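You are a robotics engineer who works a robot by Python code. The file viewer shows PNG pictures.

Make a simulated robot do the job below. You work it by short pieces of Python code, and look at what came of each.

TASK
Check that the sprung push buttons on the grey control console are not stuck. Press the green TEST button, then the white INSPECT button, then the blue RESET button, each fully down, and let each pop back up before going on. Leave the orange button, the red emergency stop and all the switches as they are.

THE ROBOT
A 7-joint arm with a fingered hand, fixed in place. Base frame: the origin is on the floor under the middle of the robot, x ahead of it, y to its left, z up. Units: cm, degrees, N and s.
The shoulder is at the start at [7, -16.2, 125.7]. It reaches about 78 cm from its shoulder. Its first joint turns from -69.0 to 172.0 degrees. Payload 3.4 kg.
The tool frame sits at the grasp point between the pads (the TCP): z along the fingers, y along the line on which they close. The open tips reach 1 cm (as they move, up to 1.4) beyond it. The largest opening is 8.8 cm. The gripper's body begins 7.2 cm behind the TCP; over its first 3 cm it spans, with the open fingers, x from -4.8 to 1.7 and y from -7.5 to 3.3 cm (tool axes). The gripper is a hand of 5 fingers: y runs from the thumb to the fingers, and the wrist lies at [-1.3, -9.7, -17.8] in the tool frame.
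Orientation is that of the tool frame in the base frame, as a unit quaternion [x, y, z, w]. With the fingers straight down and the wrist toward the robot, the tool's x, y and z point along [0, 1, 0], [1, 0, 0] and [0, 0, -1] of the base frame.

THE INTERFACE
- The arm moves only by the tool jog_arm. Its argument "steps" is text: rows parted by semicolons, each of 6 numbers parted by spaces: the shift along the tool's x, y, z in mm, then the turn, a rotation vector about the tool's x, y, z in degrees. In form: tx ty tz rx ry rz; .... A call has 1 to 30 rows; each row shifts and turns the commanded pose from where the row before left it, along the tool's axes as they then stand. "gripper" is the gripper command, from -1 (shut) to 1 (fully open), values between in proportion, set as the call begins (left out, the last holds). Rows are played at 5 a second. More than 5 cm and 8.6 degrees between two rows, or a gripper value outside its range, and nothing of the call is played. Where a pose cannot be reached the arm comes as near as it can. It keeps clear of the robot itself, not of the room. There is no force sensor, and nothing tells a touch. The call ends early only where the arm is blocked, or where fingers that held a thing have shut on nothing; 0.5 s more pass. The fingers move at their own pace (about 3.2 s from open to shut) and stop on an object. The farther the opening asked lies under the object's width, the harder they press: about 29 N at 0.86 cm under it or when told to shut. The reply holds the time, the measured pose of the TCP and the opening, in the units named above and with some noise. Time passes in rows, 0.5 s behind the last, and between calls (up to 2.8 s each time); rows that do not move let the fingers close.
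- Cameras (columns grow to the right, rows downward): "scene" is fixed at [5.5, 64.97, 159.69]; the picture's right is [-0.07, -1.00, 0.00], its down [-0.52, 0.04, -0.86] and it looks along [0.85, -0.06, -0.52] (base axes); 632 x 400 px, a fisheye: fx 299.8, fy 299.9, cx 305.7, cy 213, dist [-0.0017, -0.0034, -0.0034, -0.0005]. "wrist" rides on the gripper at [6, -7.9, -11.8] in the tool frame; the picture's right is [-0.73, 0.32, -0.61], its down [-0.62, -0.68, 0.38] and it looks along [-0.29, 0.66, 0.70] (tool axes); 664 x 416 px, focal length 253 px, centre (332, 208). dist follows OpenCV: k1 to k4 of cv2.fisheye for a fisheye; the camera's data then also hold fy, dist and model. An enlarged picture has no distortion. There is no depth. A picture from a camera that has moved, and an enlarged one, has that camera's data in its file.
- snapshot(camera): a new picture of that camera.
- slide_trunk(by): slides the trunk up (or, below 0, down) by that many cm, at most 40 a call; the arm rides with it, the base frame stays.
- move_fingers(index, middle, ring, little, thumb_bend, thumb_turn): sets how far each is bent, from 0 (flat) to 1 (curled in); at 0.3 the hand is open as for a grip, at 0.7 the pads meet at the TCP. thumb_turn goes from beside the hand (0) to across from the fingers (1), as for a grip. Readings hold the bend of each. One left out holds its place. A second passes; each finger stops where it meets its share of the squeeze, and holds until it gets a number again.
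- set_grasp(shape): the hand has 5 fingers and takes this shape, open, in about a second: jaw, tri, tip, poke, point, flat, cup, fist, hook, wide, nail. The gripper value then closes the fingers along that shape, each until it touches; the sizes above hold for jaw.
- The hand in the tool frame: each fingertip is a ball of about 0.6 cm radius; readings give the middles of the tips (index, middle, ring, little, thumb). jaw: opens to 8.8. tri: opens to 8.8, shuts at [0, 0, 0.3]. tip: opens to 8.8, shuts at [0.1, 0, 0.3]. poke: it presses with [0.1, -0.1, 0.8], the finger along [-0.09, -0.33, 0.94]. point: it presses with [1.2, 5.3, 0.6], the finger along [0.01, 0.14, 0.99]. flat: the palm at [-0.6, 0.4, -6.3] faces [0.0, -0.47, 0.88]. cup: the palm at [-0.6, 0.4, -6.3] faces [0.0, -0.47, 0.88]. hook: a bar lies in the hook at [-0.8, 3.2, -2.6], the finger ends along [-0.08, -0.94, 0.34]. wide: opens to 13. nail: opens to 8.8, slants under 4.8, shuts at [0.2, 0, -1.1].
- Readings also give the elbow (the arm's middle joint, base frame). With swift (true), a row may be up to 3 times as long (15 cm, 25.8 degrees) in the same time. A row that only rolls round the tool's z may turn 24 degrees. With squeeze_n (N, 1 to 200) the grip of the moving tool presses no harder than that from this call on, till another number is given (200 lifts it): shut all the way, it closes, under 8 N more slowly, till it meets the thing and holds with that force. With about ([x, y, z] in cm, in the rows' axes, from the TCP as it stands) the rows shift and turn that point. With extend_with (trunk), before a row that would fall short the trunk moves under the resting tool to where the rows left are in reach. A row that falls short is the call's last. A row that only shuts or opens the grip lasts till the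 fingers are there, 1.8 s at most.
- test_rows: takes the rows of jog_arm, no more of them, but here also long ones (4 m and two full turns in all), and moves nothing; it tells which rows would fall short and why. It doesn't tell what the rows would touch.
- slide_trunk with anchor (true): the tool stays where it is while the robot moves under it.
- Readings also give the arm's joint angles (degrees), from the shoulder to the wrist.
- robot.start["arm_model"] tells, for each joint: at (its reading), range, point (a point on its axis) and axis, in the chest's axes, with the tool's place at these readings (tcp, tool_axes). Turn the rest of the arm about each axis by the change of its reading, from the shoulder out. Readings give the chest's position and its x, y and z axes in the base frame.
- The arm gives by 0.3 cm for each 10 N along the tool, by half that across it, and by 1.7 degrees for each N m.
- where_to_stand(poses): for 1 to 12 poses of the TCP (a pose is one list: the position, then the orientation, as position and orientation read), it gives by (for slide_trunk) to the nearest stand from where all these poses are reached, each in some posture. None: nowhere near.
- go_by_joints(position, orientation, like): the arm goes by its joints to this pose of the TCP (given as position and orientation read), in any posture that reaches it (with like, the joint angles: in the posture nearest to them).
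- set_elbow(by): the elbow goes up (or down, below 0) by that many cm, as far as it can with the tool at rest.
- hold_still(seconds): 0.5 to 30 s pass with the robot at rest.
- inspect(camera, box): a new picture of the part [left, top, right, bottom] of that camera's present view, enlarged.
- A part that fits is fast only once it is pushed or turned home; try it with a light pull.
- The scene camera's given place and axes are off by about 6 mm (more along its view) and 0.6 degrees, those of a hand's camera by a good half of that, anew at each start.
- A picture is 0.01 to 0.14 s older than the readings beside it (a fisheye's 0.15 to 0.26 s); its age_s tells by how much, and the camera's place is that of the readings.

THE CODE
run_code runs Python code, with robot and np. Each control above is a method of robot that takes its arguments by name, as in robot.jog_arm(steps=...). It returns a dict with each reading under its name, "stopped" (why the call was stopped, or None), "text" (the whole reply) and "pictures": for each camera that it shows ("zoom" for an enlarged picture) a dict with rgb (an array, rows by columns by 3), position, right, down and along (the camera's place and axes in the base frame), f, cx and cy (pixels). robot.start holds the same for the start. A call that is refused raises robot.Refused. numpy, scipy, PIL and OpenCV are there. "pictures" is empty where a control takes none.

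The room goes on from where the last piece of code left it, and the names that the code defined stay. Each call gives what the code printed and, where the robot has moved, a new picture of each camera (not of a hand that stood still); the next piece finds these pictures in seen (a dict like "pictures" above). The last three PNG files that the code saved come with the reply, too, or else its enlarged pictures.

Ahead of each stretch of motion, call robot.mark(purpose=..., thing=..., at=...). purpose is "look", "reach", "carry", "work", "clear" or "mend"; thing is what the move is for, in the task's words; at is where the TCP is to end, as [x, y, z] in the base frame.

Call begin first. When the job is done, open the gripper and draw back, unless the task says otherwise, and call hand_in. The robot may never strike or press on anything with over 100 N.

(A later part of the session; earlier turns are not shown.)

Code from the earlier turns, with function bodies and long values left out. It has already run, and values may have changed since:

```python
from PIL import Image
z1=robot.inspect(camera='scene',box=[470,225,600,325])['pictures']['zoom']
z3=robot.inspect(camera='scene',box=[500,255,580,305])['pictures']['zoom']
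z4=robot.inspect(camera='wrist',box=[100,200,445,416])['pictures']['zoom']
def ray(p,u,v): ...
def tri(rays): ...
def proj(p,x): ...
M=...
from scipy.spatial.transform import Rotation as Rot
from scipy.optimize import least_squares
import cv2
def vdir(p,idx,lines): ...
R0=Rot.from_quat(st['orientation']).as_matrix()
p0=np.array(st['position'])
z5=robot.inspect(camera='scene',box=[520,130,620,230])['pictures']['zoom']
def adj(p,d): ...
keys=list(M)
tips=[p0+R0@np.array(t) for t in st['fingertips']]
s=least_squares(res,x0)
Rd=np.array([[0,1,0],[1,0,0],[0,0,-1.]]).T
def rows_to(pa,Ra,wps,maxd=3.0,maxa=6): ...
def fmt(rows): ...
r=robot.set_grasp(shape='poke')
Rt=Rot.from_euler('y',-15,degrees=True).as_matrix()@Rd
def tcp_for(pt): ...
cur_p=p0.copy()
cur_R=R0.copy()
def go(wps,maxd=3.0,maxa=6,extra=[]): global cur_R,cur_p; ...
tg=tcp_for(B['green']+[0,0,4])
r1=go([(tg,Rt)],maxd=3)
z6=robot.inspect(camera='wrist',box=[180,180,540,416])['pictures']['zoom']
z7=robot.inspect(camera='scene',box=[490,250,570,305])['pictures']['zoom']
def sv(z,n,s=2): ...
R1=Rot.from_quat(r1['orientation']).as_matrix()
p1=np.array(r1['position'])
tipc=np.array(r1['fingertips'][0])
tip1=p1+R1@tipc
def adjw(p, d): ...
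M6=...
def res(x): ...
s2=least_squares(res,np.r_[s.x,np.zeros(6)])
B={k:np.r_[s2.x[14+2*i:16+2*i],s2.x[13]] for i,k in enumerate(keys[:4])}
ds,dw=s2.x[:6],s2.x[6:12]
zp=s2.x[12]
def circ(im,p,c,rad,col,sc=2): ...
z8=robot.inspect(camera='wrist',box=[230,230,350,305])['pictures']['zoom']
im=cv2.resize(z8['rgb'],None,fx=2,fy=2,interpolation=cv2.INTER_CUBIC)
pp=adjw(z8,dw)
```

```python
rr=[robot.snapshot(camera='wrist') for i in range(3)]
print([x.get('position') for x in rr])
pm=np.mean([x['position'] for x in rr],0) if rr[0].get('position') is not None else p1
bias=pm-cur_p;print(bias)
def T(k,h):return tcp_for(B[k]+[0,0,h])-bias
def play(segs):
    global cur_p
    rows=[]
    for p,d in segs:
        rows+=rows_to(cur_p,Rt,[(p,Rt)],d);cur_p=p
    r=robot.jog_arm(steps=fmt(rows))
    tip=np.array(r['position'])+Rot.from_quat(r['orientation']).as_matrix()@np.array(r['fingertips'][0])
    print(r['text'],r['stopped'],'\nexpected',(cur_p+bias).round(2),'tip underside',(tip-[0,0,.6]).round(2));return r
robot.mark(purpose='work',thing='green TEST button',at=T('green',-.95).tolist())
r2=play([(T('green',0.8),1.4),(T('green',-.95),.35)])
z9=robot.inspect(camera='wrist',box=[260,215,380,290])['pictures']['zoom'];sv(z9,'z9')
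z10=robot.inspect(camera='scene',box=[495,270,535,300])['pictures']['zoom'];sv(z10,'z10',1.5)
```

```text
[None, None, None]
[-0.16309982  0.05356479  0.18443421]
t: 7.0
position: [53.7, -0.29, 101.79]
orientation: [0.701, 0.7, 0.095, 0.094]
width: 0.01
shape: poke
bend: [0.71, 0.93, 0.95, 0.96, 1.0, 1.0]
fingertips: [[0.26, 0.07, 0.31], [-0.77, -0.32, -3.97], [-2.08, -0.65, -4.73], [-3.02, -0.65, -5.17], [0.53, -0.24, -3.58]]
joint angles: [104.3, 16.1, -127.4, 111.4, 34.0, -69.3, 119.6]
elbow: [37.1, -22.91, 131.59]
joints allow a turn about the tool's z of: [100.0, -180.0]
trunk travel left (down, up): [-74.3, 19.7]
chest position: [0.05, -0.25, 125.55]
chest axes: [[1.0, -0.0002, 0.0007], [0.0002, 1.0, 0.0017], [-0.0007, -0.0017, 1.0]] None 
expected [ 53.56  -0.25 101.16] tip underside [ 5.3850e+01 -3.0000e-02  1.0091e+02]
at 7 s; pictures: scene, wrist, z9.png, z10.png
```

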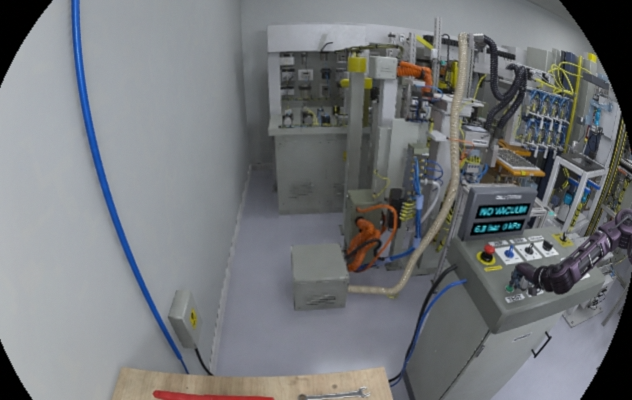

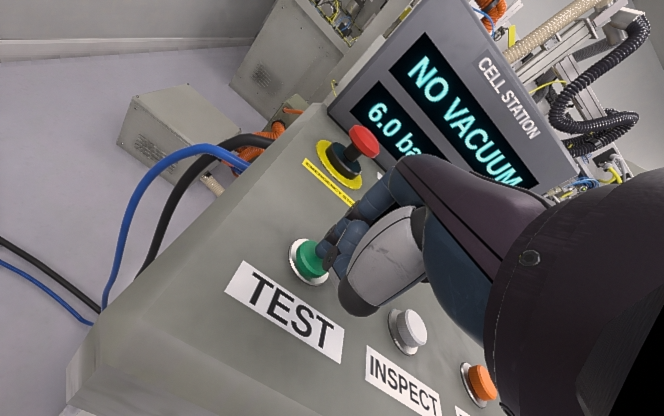

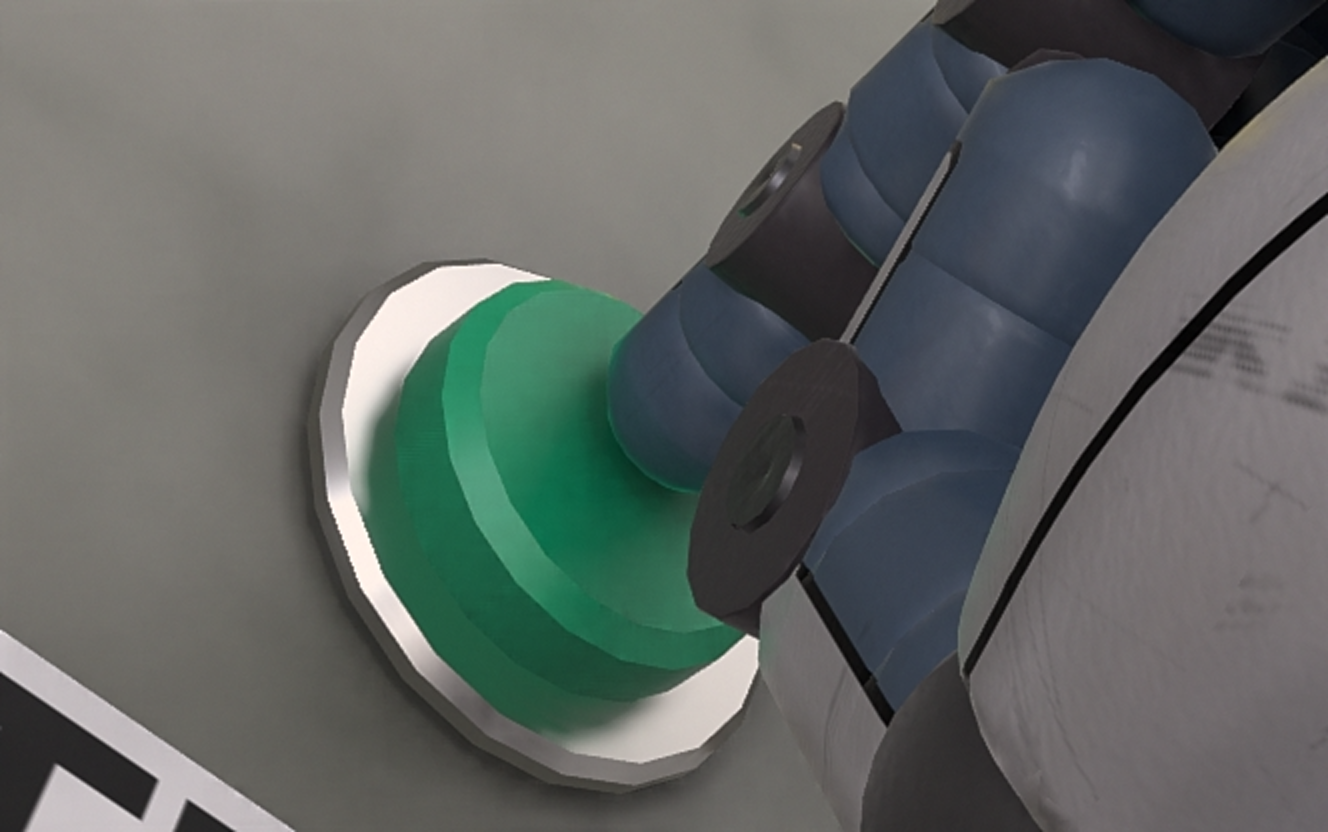

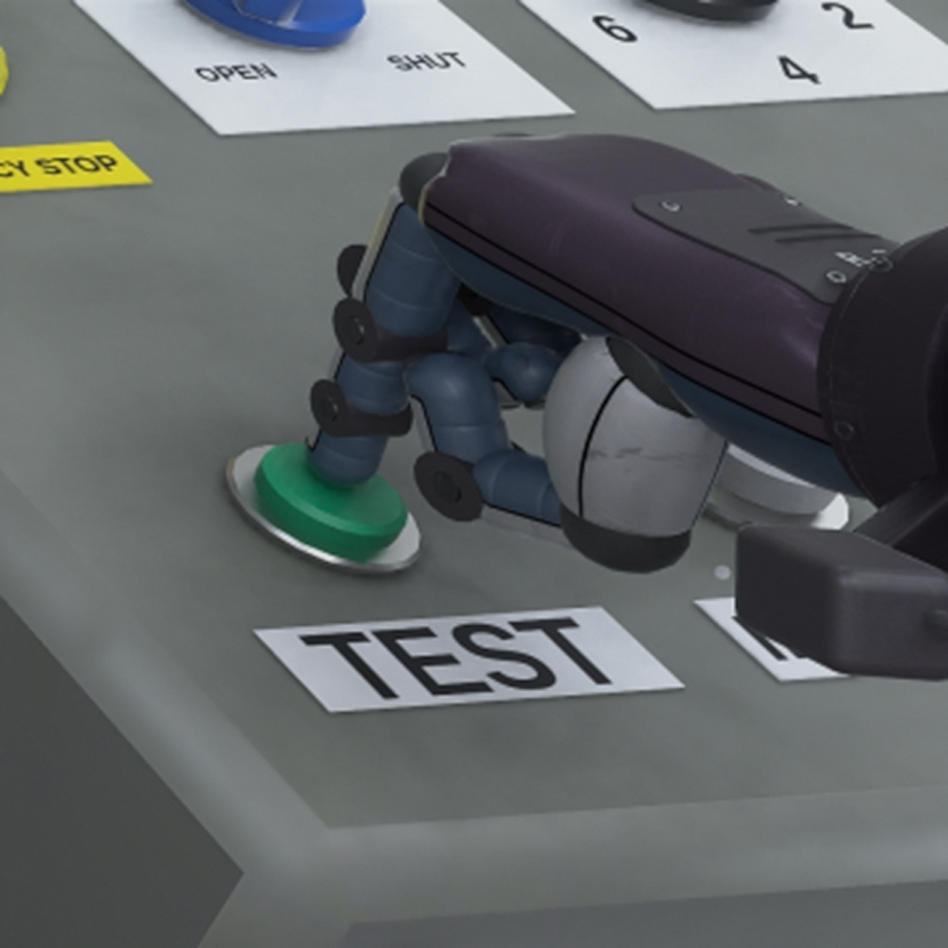

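```python
def onplane(p,uv,z,sc=2):
    o,d=ray(p,uv[0]/sc,uv[1]/sc);return o+d*(z-o[2])/d[2]
def fitcap(p,bez,rim,zb=100.25):
    def f(x):
        return [np.linalg.norm(onplane(p,u,zb)[:2]-x[:2])-x[2] for u in bez]+[np.linalg.norm(onplane(p,u,x[4])[:2]-x[:2])-x[3] for u in rim]
    c=onplane(p,np.mean(bez,0),zb)
    q=least_squares(f,[c[0],c[1],1.6,1.2,101]);print(q.x.round(3),np.abs(q.fun).max().round(3))
fitcap(adjw(z8,dw),[(414,284),(356,290),(303,319),(263,369),(241,434),(241,505),(262,580),(304,648),(362,703),(428,737),(498,747),(563,732),(615,693),(648,635)],[(512,263),(460,270),(416,301),(386,352),(380,415),(394,480),(429,544),(478,592),(534,620),(589,626),(640,605)])
fitcap(adjw(z9,dw),[(497,264),(441,264),(391,293),(356,345),(343,413),(353,491),(385,572),(437,649),(503,710),(573,750),(642,762),(701,746),(743,704)],[(555,280),(507,284),(466,316),(445,370),(447,436),(473,510),(519,578),(577,633),(640,664),(698,668)])
```

```text
[ 53.674  -0.208   1.611   1.238 101.283] 0.032
[ 53.765  -0.265   1.613   1.25  100.693] 0.018
at 7 s; pictures: none, as the robot has not moved
```

```python
bias=np.array([0.0,0.05,0.15])
robot.mark(purpose='reach',thing='white INSPECT button',at=T('white',1.2).tolist())
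up=cur_p.copy();up[2]=T('green',1.2)[2]
r3=play([(up,.8),(T('green',2.3)+[0,-1.6,0],2.5),(T('white',2.3)+[0,1.6,0],2.5),(T('white',1.2),2.5)])
z11=robot.inspect(camera='wrist',box=[170,130,410,310])['pictures']['zoom'];sv(z11,'z11')
z12=robot.inspect(camera='scene',box=[497,262,552,300])['pictures']['zoom'];sv(z12,'z12',1.5)
```

```text
t: 9.2
position: [53.41, -9.61, 103.34]
orientation: [0.701, 0.702, 0.091, 0.093]
width: 0.01
shape: poke
bend: [0.71, 0.93, 0.95, 0.96, 1.0, 1.0]
fingertips: [[0.26, 0.07, 0.31], [-0.77, -0.32, -3.97], [-2.08, -0.65, -4.73], [-3.02, -0.65, -5.17], [0.53, -0.24, -3.58]]
joint angles: [105.8, 36.2, -126.7, 120.0, 29.0, -65.1, 109.1]
elbow: [32.63, -32.52, 131.15]
joints allow a turn about the tool's z of: [100.0, -50.0]
trunk travel left (down, up): [-74.3, 19.7]
chest position: [0.09, -0.19, 125.56]
chest axes: [[1.0, 0.0, -0.0009], [0.0, 1.0, 0.0015], [0.0009, -0.0015, 1.0]] None 
expected [ 53.55  -9.75 103.31] tip underside [ 53.56  -9.35 102.46]
at 9 s; pictures: scene, wrist, z11.png, z12.png
```

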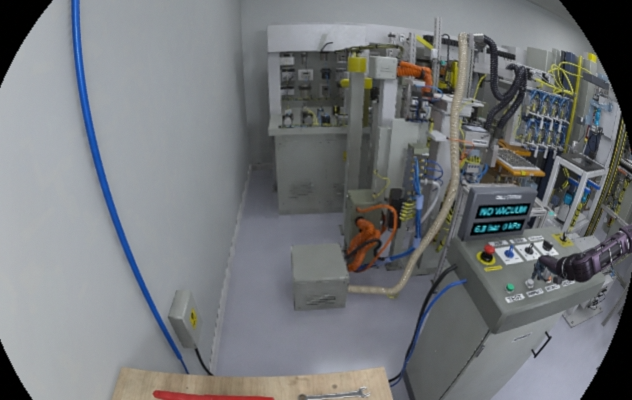

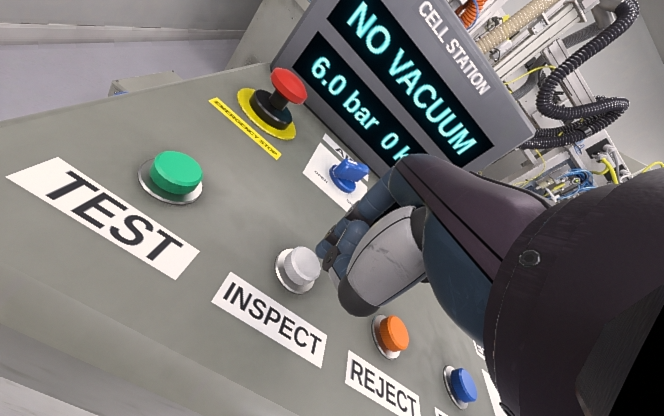

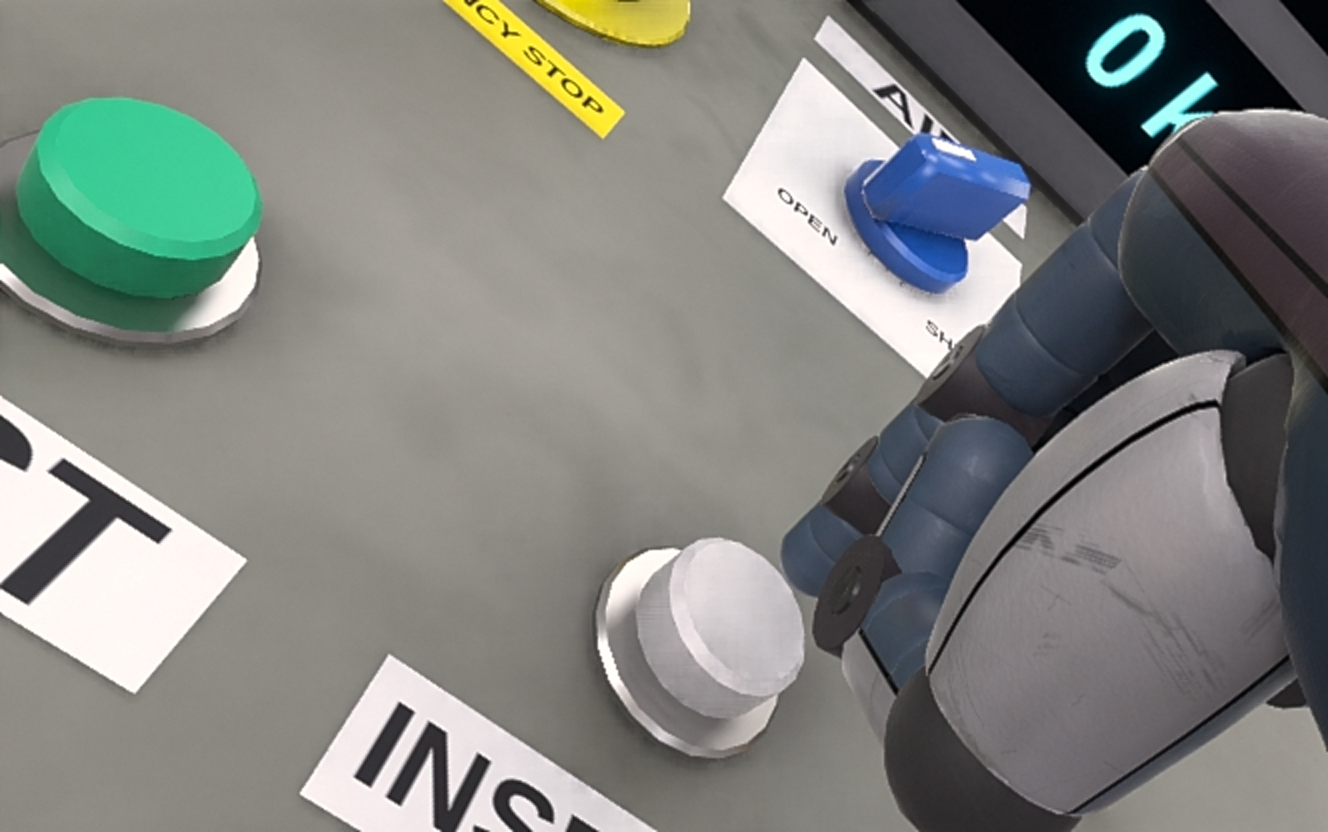

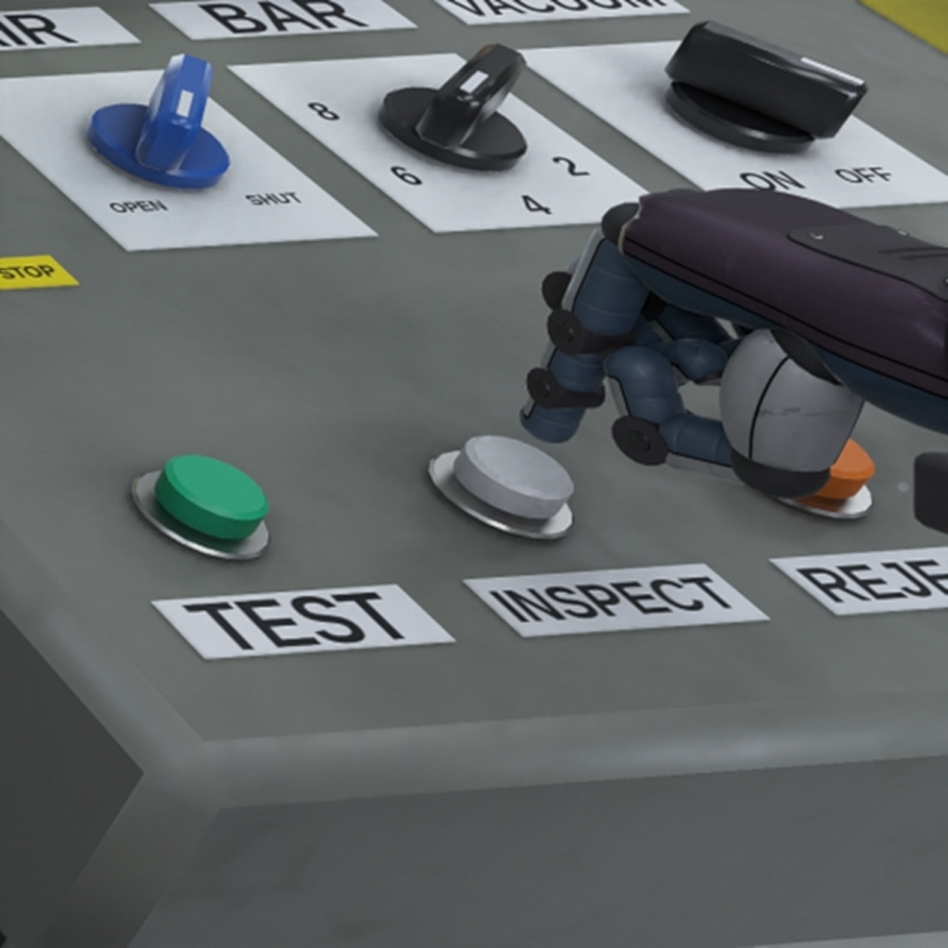

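```python
print('green top',onplane(adjw(z11,dw),(150,170),101.26).round(2),'white top',onplane(adjw(z11,dw),(745,611),101.26).round(2))
tipc=np.array(r3['fingertips'][0]);bias=np.array([0.03,0.0,0.2])
robot.mark(purpose='work',thing='white INSPECT button',at=T('white',-.95).tolist())
r4=play([(T('white',0.7),1),(T('white',-.95),.35)])
z13=robot.inspect(camera='wrist',box=[260,215,380,290])['pictures']['zoom'];sv(z13,'z13')
z14=robot.inspect(camera='scene',box=[515,265,555,295])['pictures']['zoom'];sv(z14,'z14',1.5)
```

```text
green top [ 53.92  -0.19 101.26] white top [ 54.01  -9.84 101.26]
t: 10.6
position: [53.28, -9.82, 101.69]
orientation: [0.701, 0.7, 0.095, 0.096]
width: 0.01
shape: poke
bend: [0.7, 0.93, 0.95, 0.96, 1.0, 1.0]
fingertips: [[0.26, 0.07, 0.31], [-0.77, -0.32, -3.97], [-2.08, -0.65, -4.73], [-3.02, -0.65, -5.17], [0.53, -0.24, -3.58]]
joint angles: [102.6, 36.1, -126.8, 119.0, 25.3, -65.4, 110.4]
elbow: [32.94, -32.63, 129.67]
joints allow a turn about the tool's z of: [90.0, -60.0]
trunk travel left (down, up): [-74.3, 19.7]
chest position: [-0.08, -0.17, 125.6]
chest axes: [[1.0, -0.0001, 0.0007], [0.0001, 1.0, 0.0016], [-0.0007, -0.0016, 1.0]] None 
expected [ 53.51  -9.91 101.19] tip underside [ 53.43  -9.56 100.81]
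at 11 s; pictures: scene, wrist, z13.png, z14.png
```

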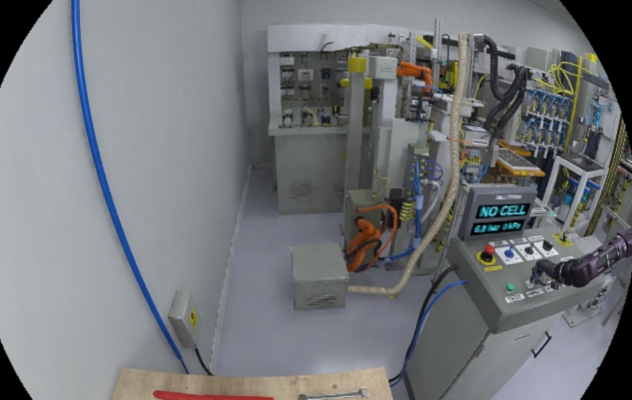

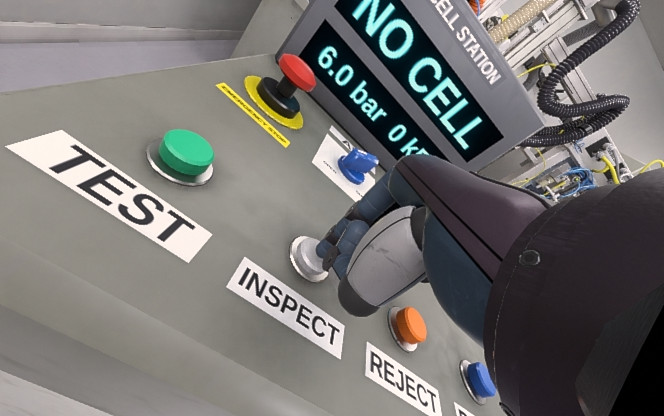

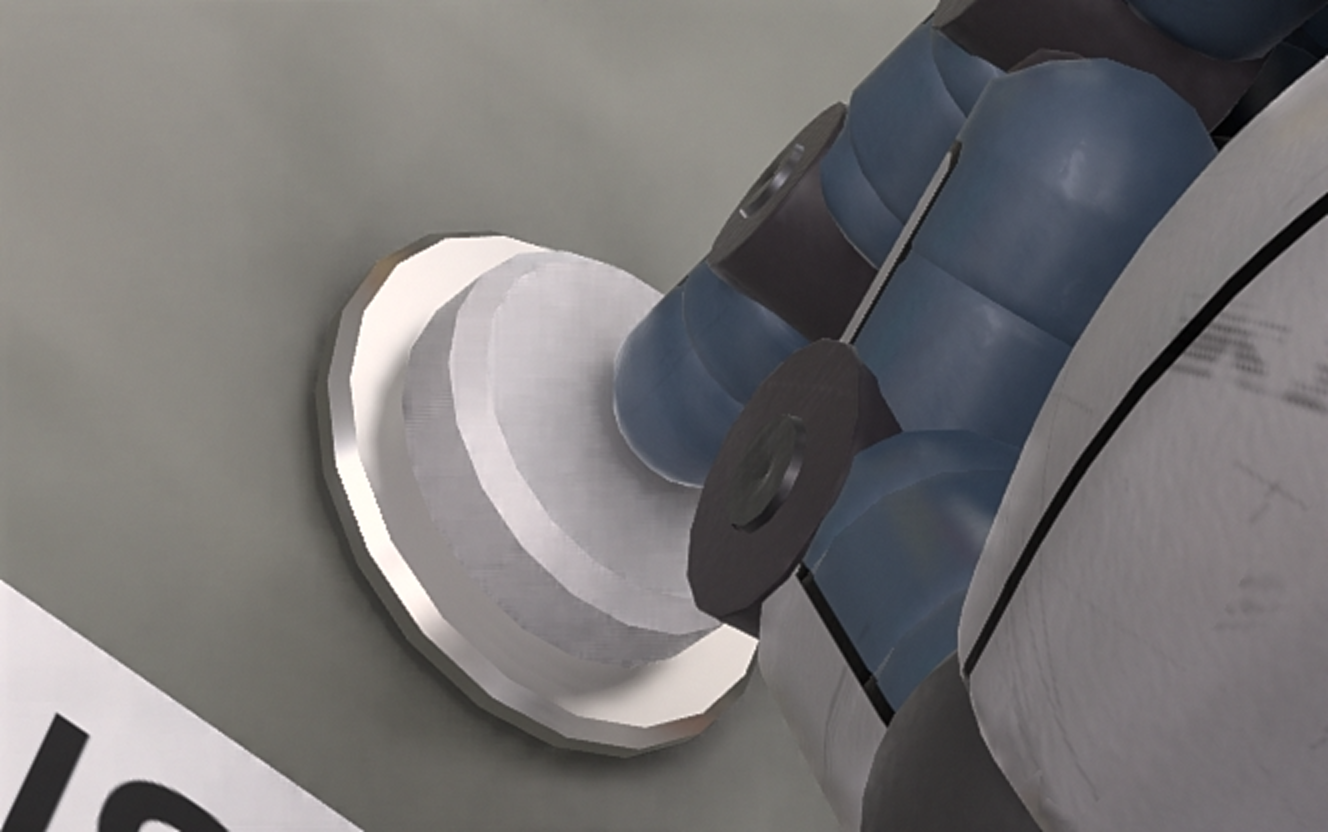

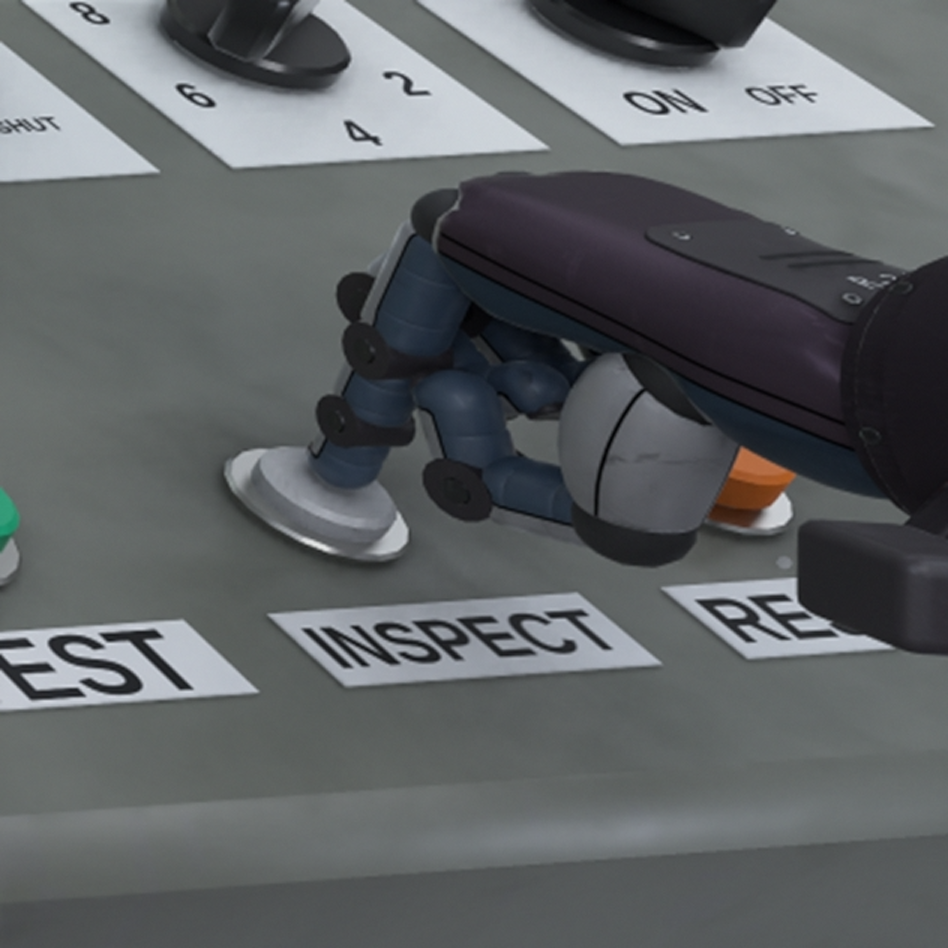

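```python
fitcap(adjw(z13,dw),[(504,236),(447,238),(397,267),(363,318),(351,386),(360,463),(392,544),(444,620),(508,680),(578,718),(646,728),(706,712),(746,672)])
robot.mark(purpose='reach',thing='blue RESET button',at=T('blue',1.2).tolist())
r5=play([(T('white',1.4),.8),(T('white',3.0)+[0,-1.7,0],3),((T('white',3.8)+T('blue',3.8))/2,2.8),(T('blue',2.8)+[0,1.5,0],2.8),(T('blue',1.2),3)])
z15=robot.inspect(camera='wrist',box=[230,215,350,300])['pictures']['zoom'];sv(z15,'z15')
z16=robot.inspect(camera='scene',box=[505,255,585,300])['pictures']['zoom'];sv(z16,'z16',2)
```

```text
Traceback (most recent call last):
  File "code13", line 2, in <module>
    fitcap(adjw(z13,dw),[(504,236),(447,238),(397,267),(363,318),(351,386),(360,463),(392,544),(444,620),(508,680),(578,718),(646,728),(706,712),(746,672)])
    ~~~~~~^^^^^^^^^^^^^^^^^^^^^^^^^^^^^^^^^^^^^^^^^^^^^^^^^^^^^^^^^^^^^^^^^^^^^^^^^^^^^^^^^^^^^^^^^^^^^^^^^^^^^^^^^^^^^^^^^^^^^^^^^^^^^^^^^^^^^^^^^^^^^^^^^^
TypeError: fitcap() missing 1 required positional argument: 'rim'
at 11 s; pictures: none, as the robot has not moved
```

```python
fitcap(adjw(z13,dw),[(504,236),(447,238),(397,267),(363,318),(351,386),(360,463),(392,544),(444,620),(508,680),(578,718),(646,728),(706,712),(746,672)],[(562,250),(513,255),(472,286),(451,341),(454,408),(479,480),(525,547),(583,601),(645,630),(702,634)])
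robot.mark(purpose='reach',thing='blue RESET button',at=T('blue',1.2).tolist())
r5=play([(T('white',1.4),.8),(T('white',3.0)+[0,-1.7,0],3),((T('white',3.8)+T('blue',3.8))/2,2.8),(T('blue',2.8)+[0,1.5,0],2.8),(T('blue',1.2),3)])
z15=robot.inspect(camera='wrist',box=[230,215,350,300])['pictures']['zoom'];sv(z15,'z15')
z16=robot.inspect(camera='scene',box=[505,255,585,300])['pictures']['zoom'];sv(z16,'z16',2)
```

```text
[ 53.539  -9.625   1.582   1.232 100.701] 0.009
t: 13.3
position: [53.37, -28.81, 103.24]
orientation: [0.701, 0.702, 0.092, 0.093]
width: 0.01
shape: poke
bend: [0.71, 0.93, 0.95, 0.96, 1.0, 1.0]
fingertips: [[0.2, -0.02, 0.31], [-0.77, -0.32, -3.97], [-2.08, -0.65, -4.73], [-3.02, -0.65, -5.17], [0.53, -0.24, -3.58]]
joint angles: [104.7, 70.4, -123.7, 114.5, 31.3, -41.6, 76.7]
elbow: [19.43, -44.42, 127.19]
joints allow a turn about the tool's z of: [130.0, -20.0]
trunk travel left (down, up): [-74.3, 19.7]
chest position: [0.06, -0.36, 125.55]
chest axes: [[1.0, 0.0, -0.0006], [0.0, 1.0, 0.0022], [0.0006, -0.0022, 1.0]] None 
expected [ 53.47 -28.83 103.34] tip underside [ 53.43 -28.61 102.34]
at 13 s; pictures: scene, wrist, z15.png, z16.png
```

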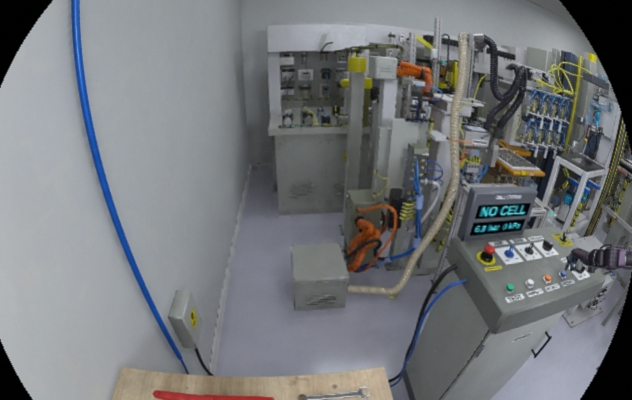

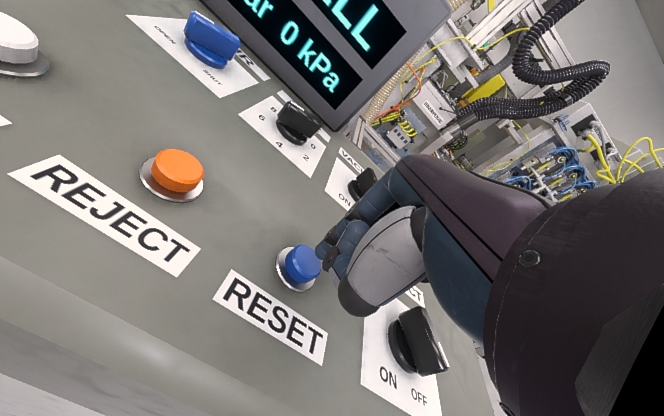

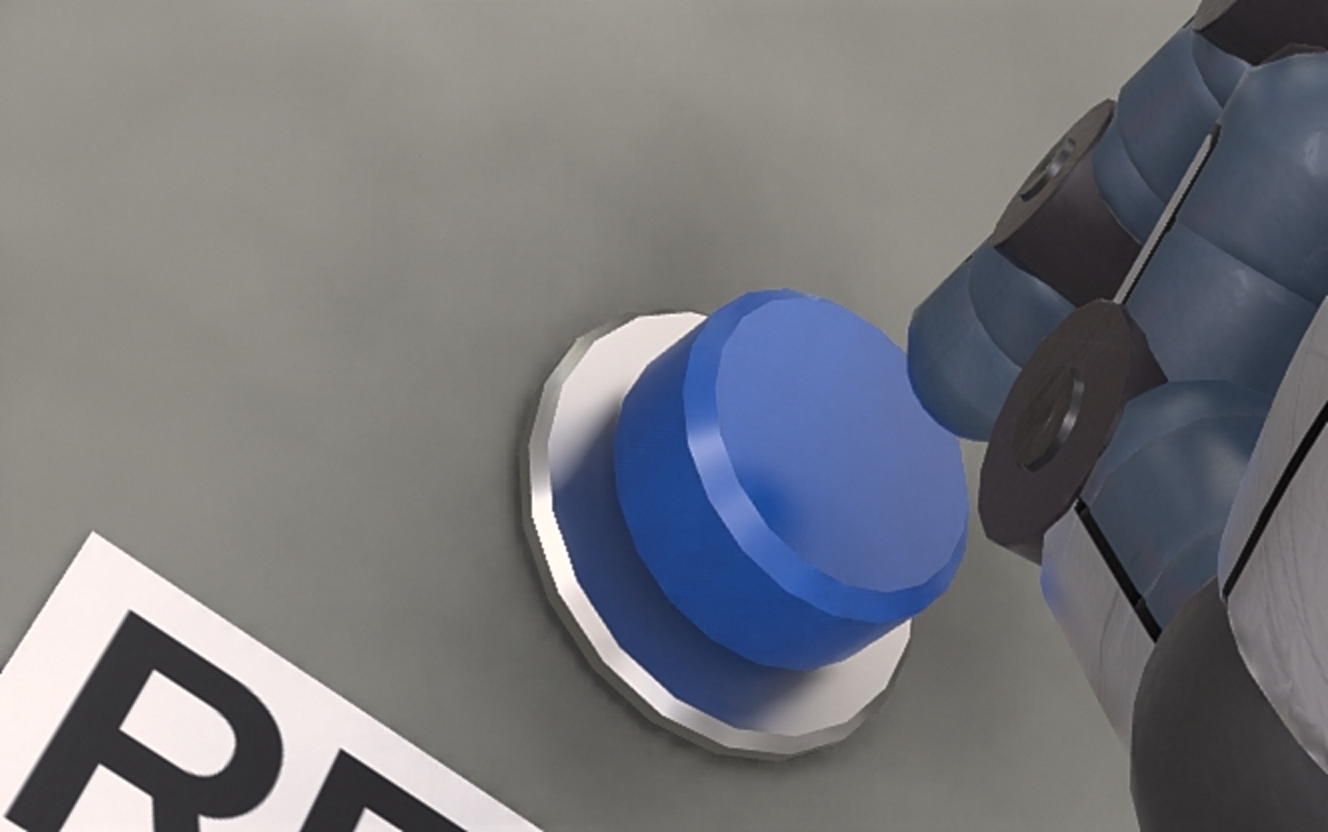

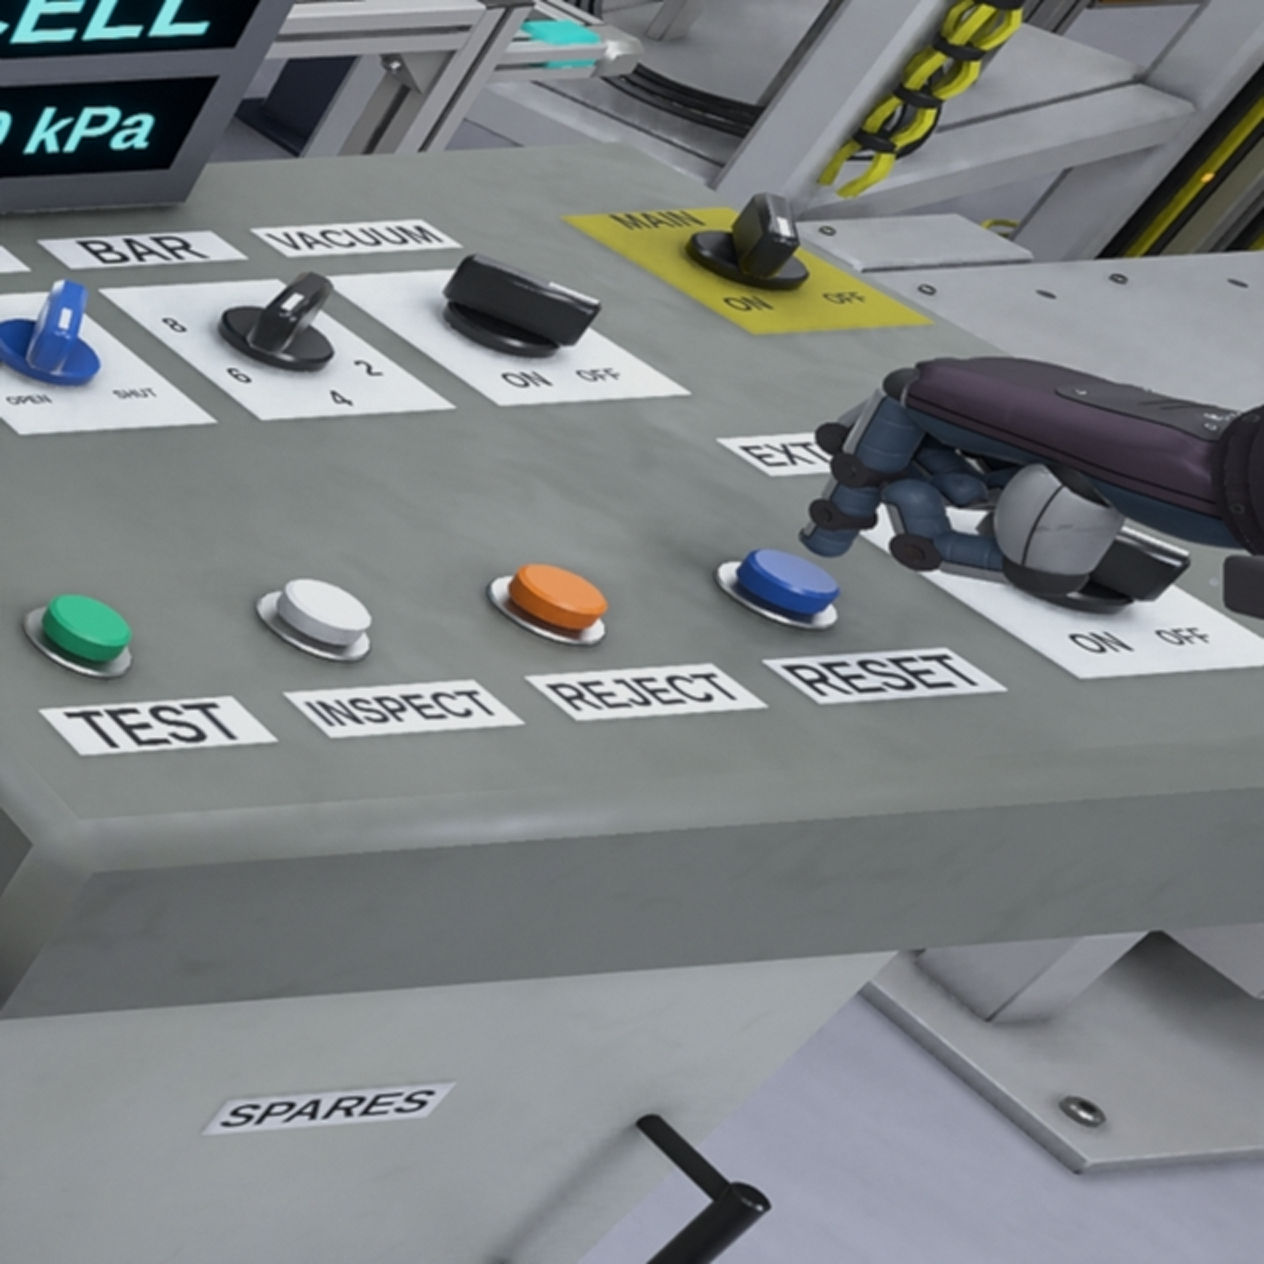

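```python
robot.mark(purpose='work',thing='blue RESET button',at=T('blue',-.95).tolist())
r6=play([(T('blue',0.7),1),(T('blue',-.95),.35)])
z17=robot.inspect(camera='wrist',box=[260,215,380,290])['pictures']['zoom'];sv(z17,'z17')
```

```text
t: 15.0
position: [53.26, -28.68, 101.53]
orientation: [0.7, 0.702, 0.096, 0.094]
width: 0.01
shape: poke
bend: [0.71, 0.93, 0.95, 0.96, 1.0, 1.0]
fingertips: [[0.2, -0.02, 0.31], [-0.77, -0.32, -3.97], [-2.08, -0.65, -4.73], [-3.02, -0.65, -5.17], [0.53, -0.24, -3.58]]
joint angles: [100.6, 69.9, -122.7, 113.4, 26.5, -40.4, 80.3]
elbow: [19.86, -44.46, 126.42]
joints allow a turn about the tool's z of: [130.0, -30.0]
trunk travel left (down, up): [-74.3, 19.7]
chest position: [-0.16, -0.31, 125.47]
chest axes: [[1.0, 0.0, 0.0007], [0.0, 1.0, 0.0014], [-0.0007, -0.0014, 1.0]] None 
expected [ 53.47 -28.83 101.19] tip underside [ 53.32 -28.48 100.63]
at 15 s; pictures: scene, wrist, z17.png
```

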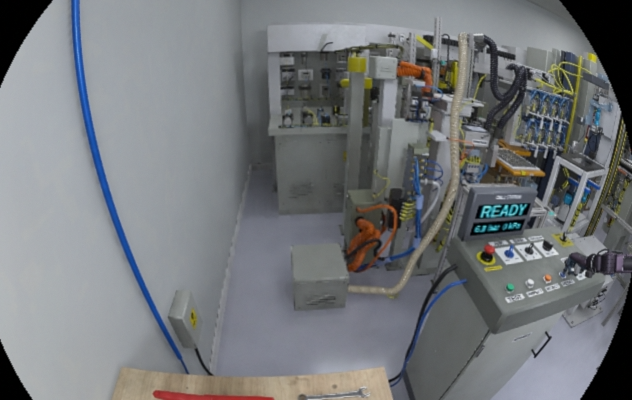

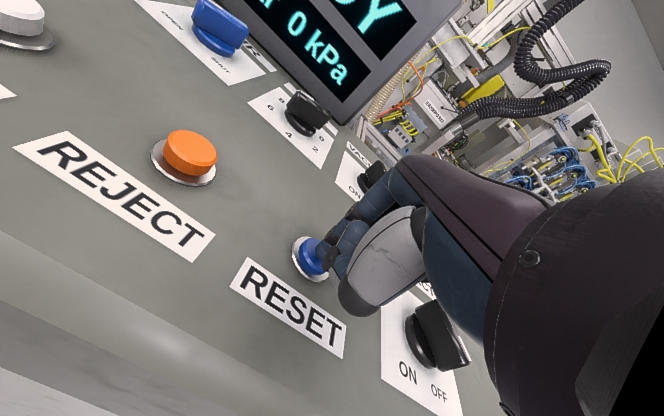

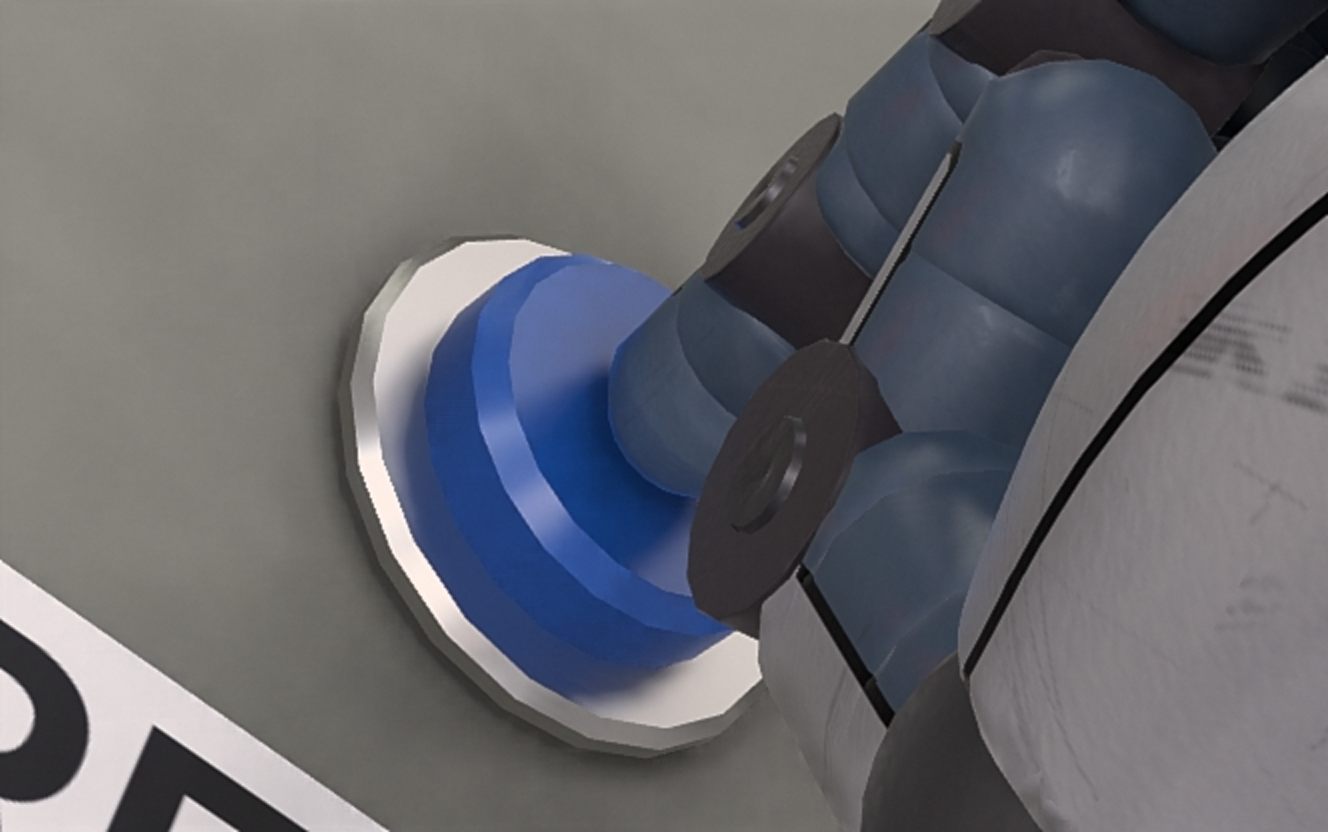

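```python
fitcap(adjw(z17,dw),[(524,239),(467,241),(418,269),(385,320),(374,386),(383,463),(415,544),(466,619),(530,679),(599,717),(666,727),(725,712)],[(582,254),(535,258),(494,290),(473,344),(476,410),(502,482),(547,549),(604,602),(666,632),(722,636)])
end=cur_p+[-5,0,16]
robot.mark(purpose='clear',thing='blue RESET button',at=end.tolist())
r7=play([(T('blue',1.4),.8),(end,3)])
r8=robot.set_grasp(shape='jaw');print(r8['text'])
z18=robot.inspect(camera='scene',box=[470,225,600,325])['pictures']['zoom']
Image.fromarray(cv2.resize(np.vstack([z1['rgb'][40:380],z18['rgb'][40:380]]),None,fx=2,fy=2,interpolation=cv2.INTER_CUBIC)).save('cmp.png')
```

```text
[ 53.817 -28.828   1.621   1.26  100.701] 0.011
t: 17.3
position: [48.32, -28.73, 117.15]
orientation: [0.701, 0.701, 0.092, 0.093]
width: 0.01
shape: poke
bend: [0.71, 0.93, 0.95, 0.96, 1.0, 1.0]
fingertips: [[0.27, 0.11, 0.35], [-0.77, -0.32, -3.97], [-2.08, -0.65, -4.73], [-3.02, -0.65, -5.17], [0.53, -0.24, -3.58]]
joint angles: [121.8, 80.5, -110.8, 126.3, 60.2, -60.7, 54.3]
elbow: [13.94, -46.15, 128.96]
joints allow a turn about the tool's z of: [60.0, -120.0]
trunk travel left (down, up): [-74.3, 19.7]
chest position: [0.04, -0.25, 125.69]
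chest axes: [[1.0, 0.0, -0.0004], [0.0, 1.0, 0.0023], [0.0004, -0.0023, 1.0]] None 
expected [ 48.47 -28.83 117.19] tip underside [ 48.52 -28.46 116.24]
t: 18.2
position: [48.32, -28.72, 117.12]
orientation: [0.701, 0.701, 0.092, 0.093]
width: 7.92
shape: jaw
bend: [0.32, 0.36, 0.36, 0.4, 0.35, 0.98]
fingertips: [[0.54, 4.7, 0.31], [-0.91, 4.24, 0.42], [-2.28, 4.35, 0.13], [-3.59, 4.07, -1.19], [-0.02, -4.73, 0.22]]
joint angles: [121.8, 80.5, -110.8, 126.3, 60.2, -60.6, 54.3]
elbow: [13.94, -46.15, 128.96]
trunk travel left (down, up): [-74.3, 19.7]
chest position: [0.02, -0.24, 125.69]
chest axes: [[1.0, 0.0, -0.0003], [0.0, 1.0, 0.0023], [0.0003, -0.0023, 1.0]]
at 18 s; pictures: scene, wrist, cmp.png
```

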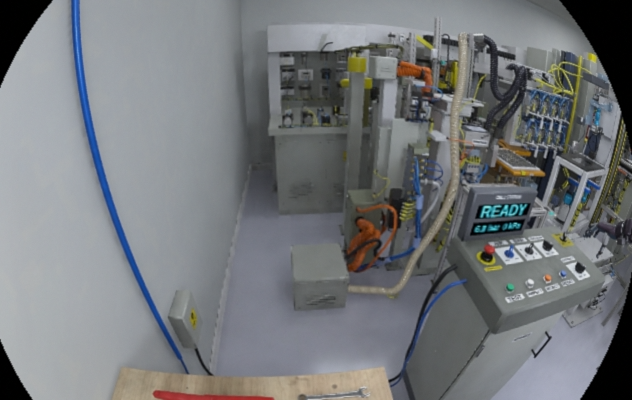

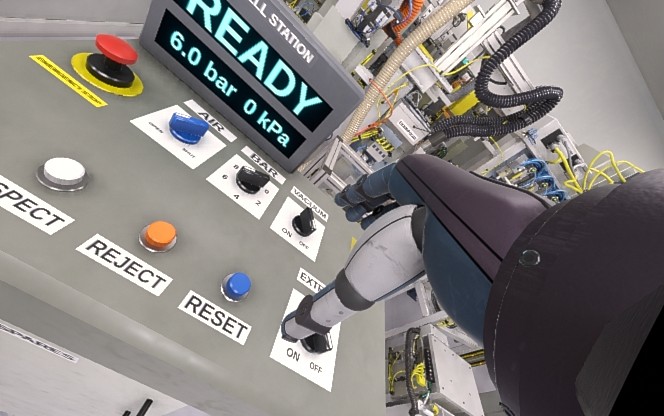

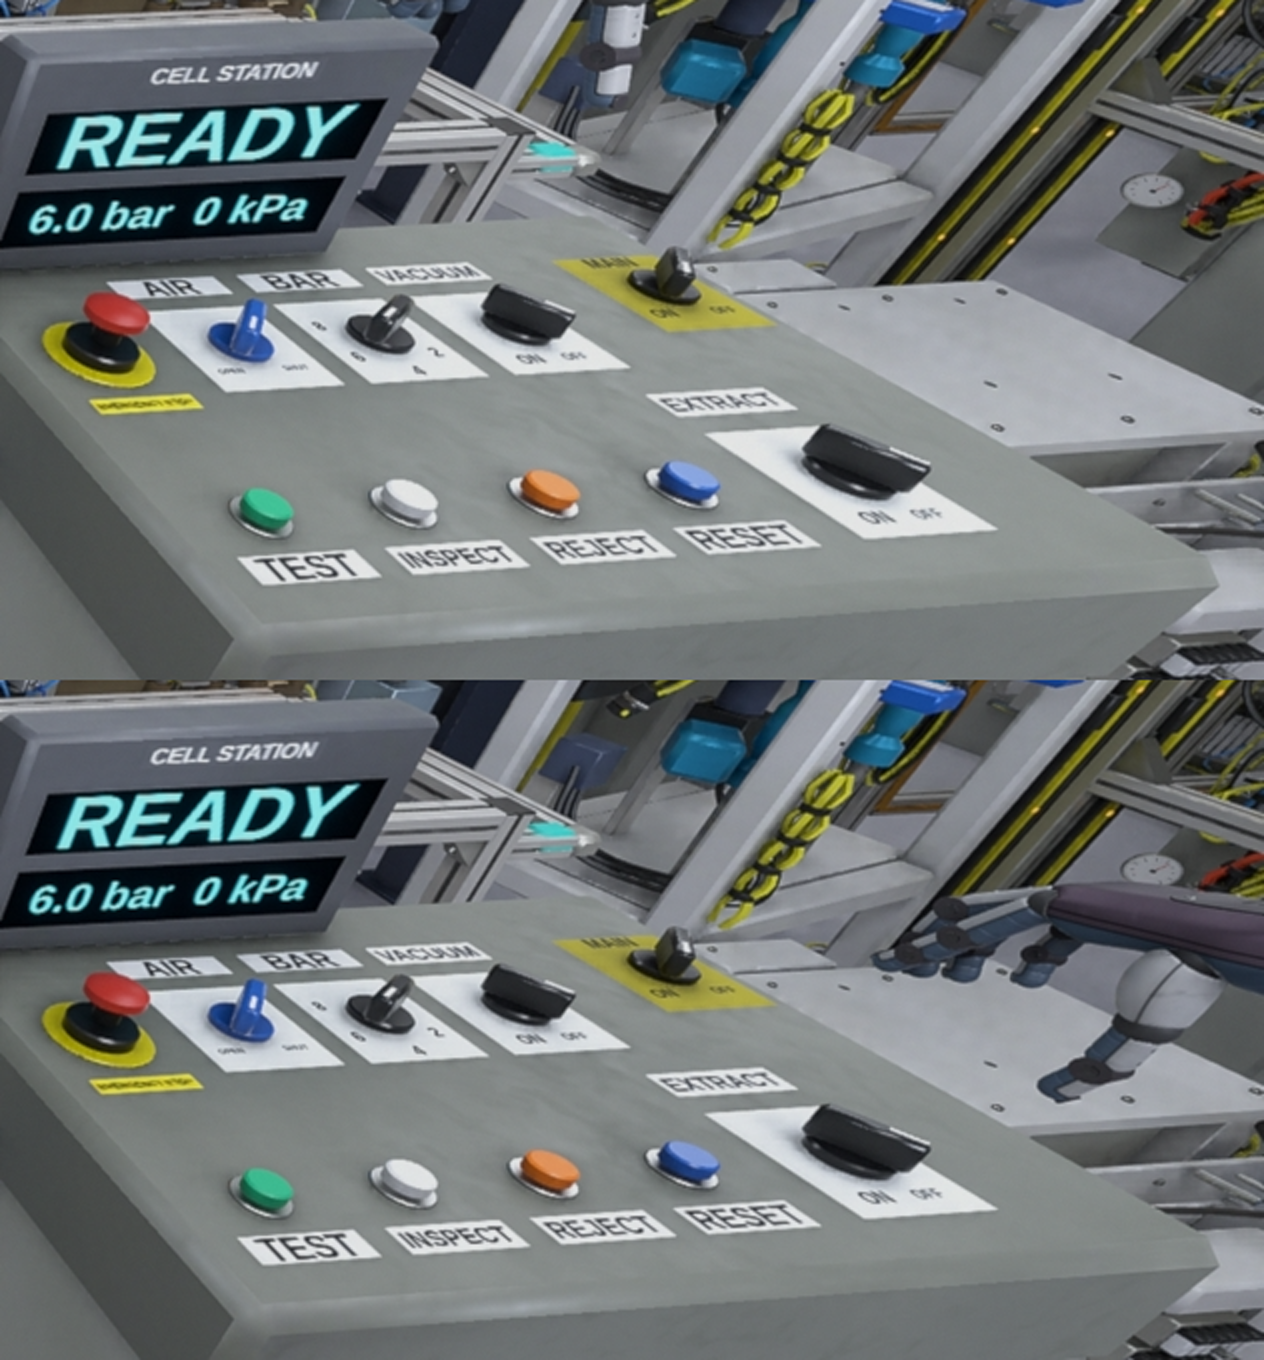

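Request:
hand_in()

```text
Handed in.
```

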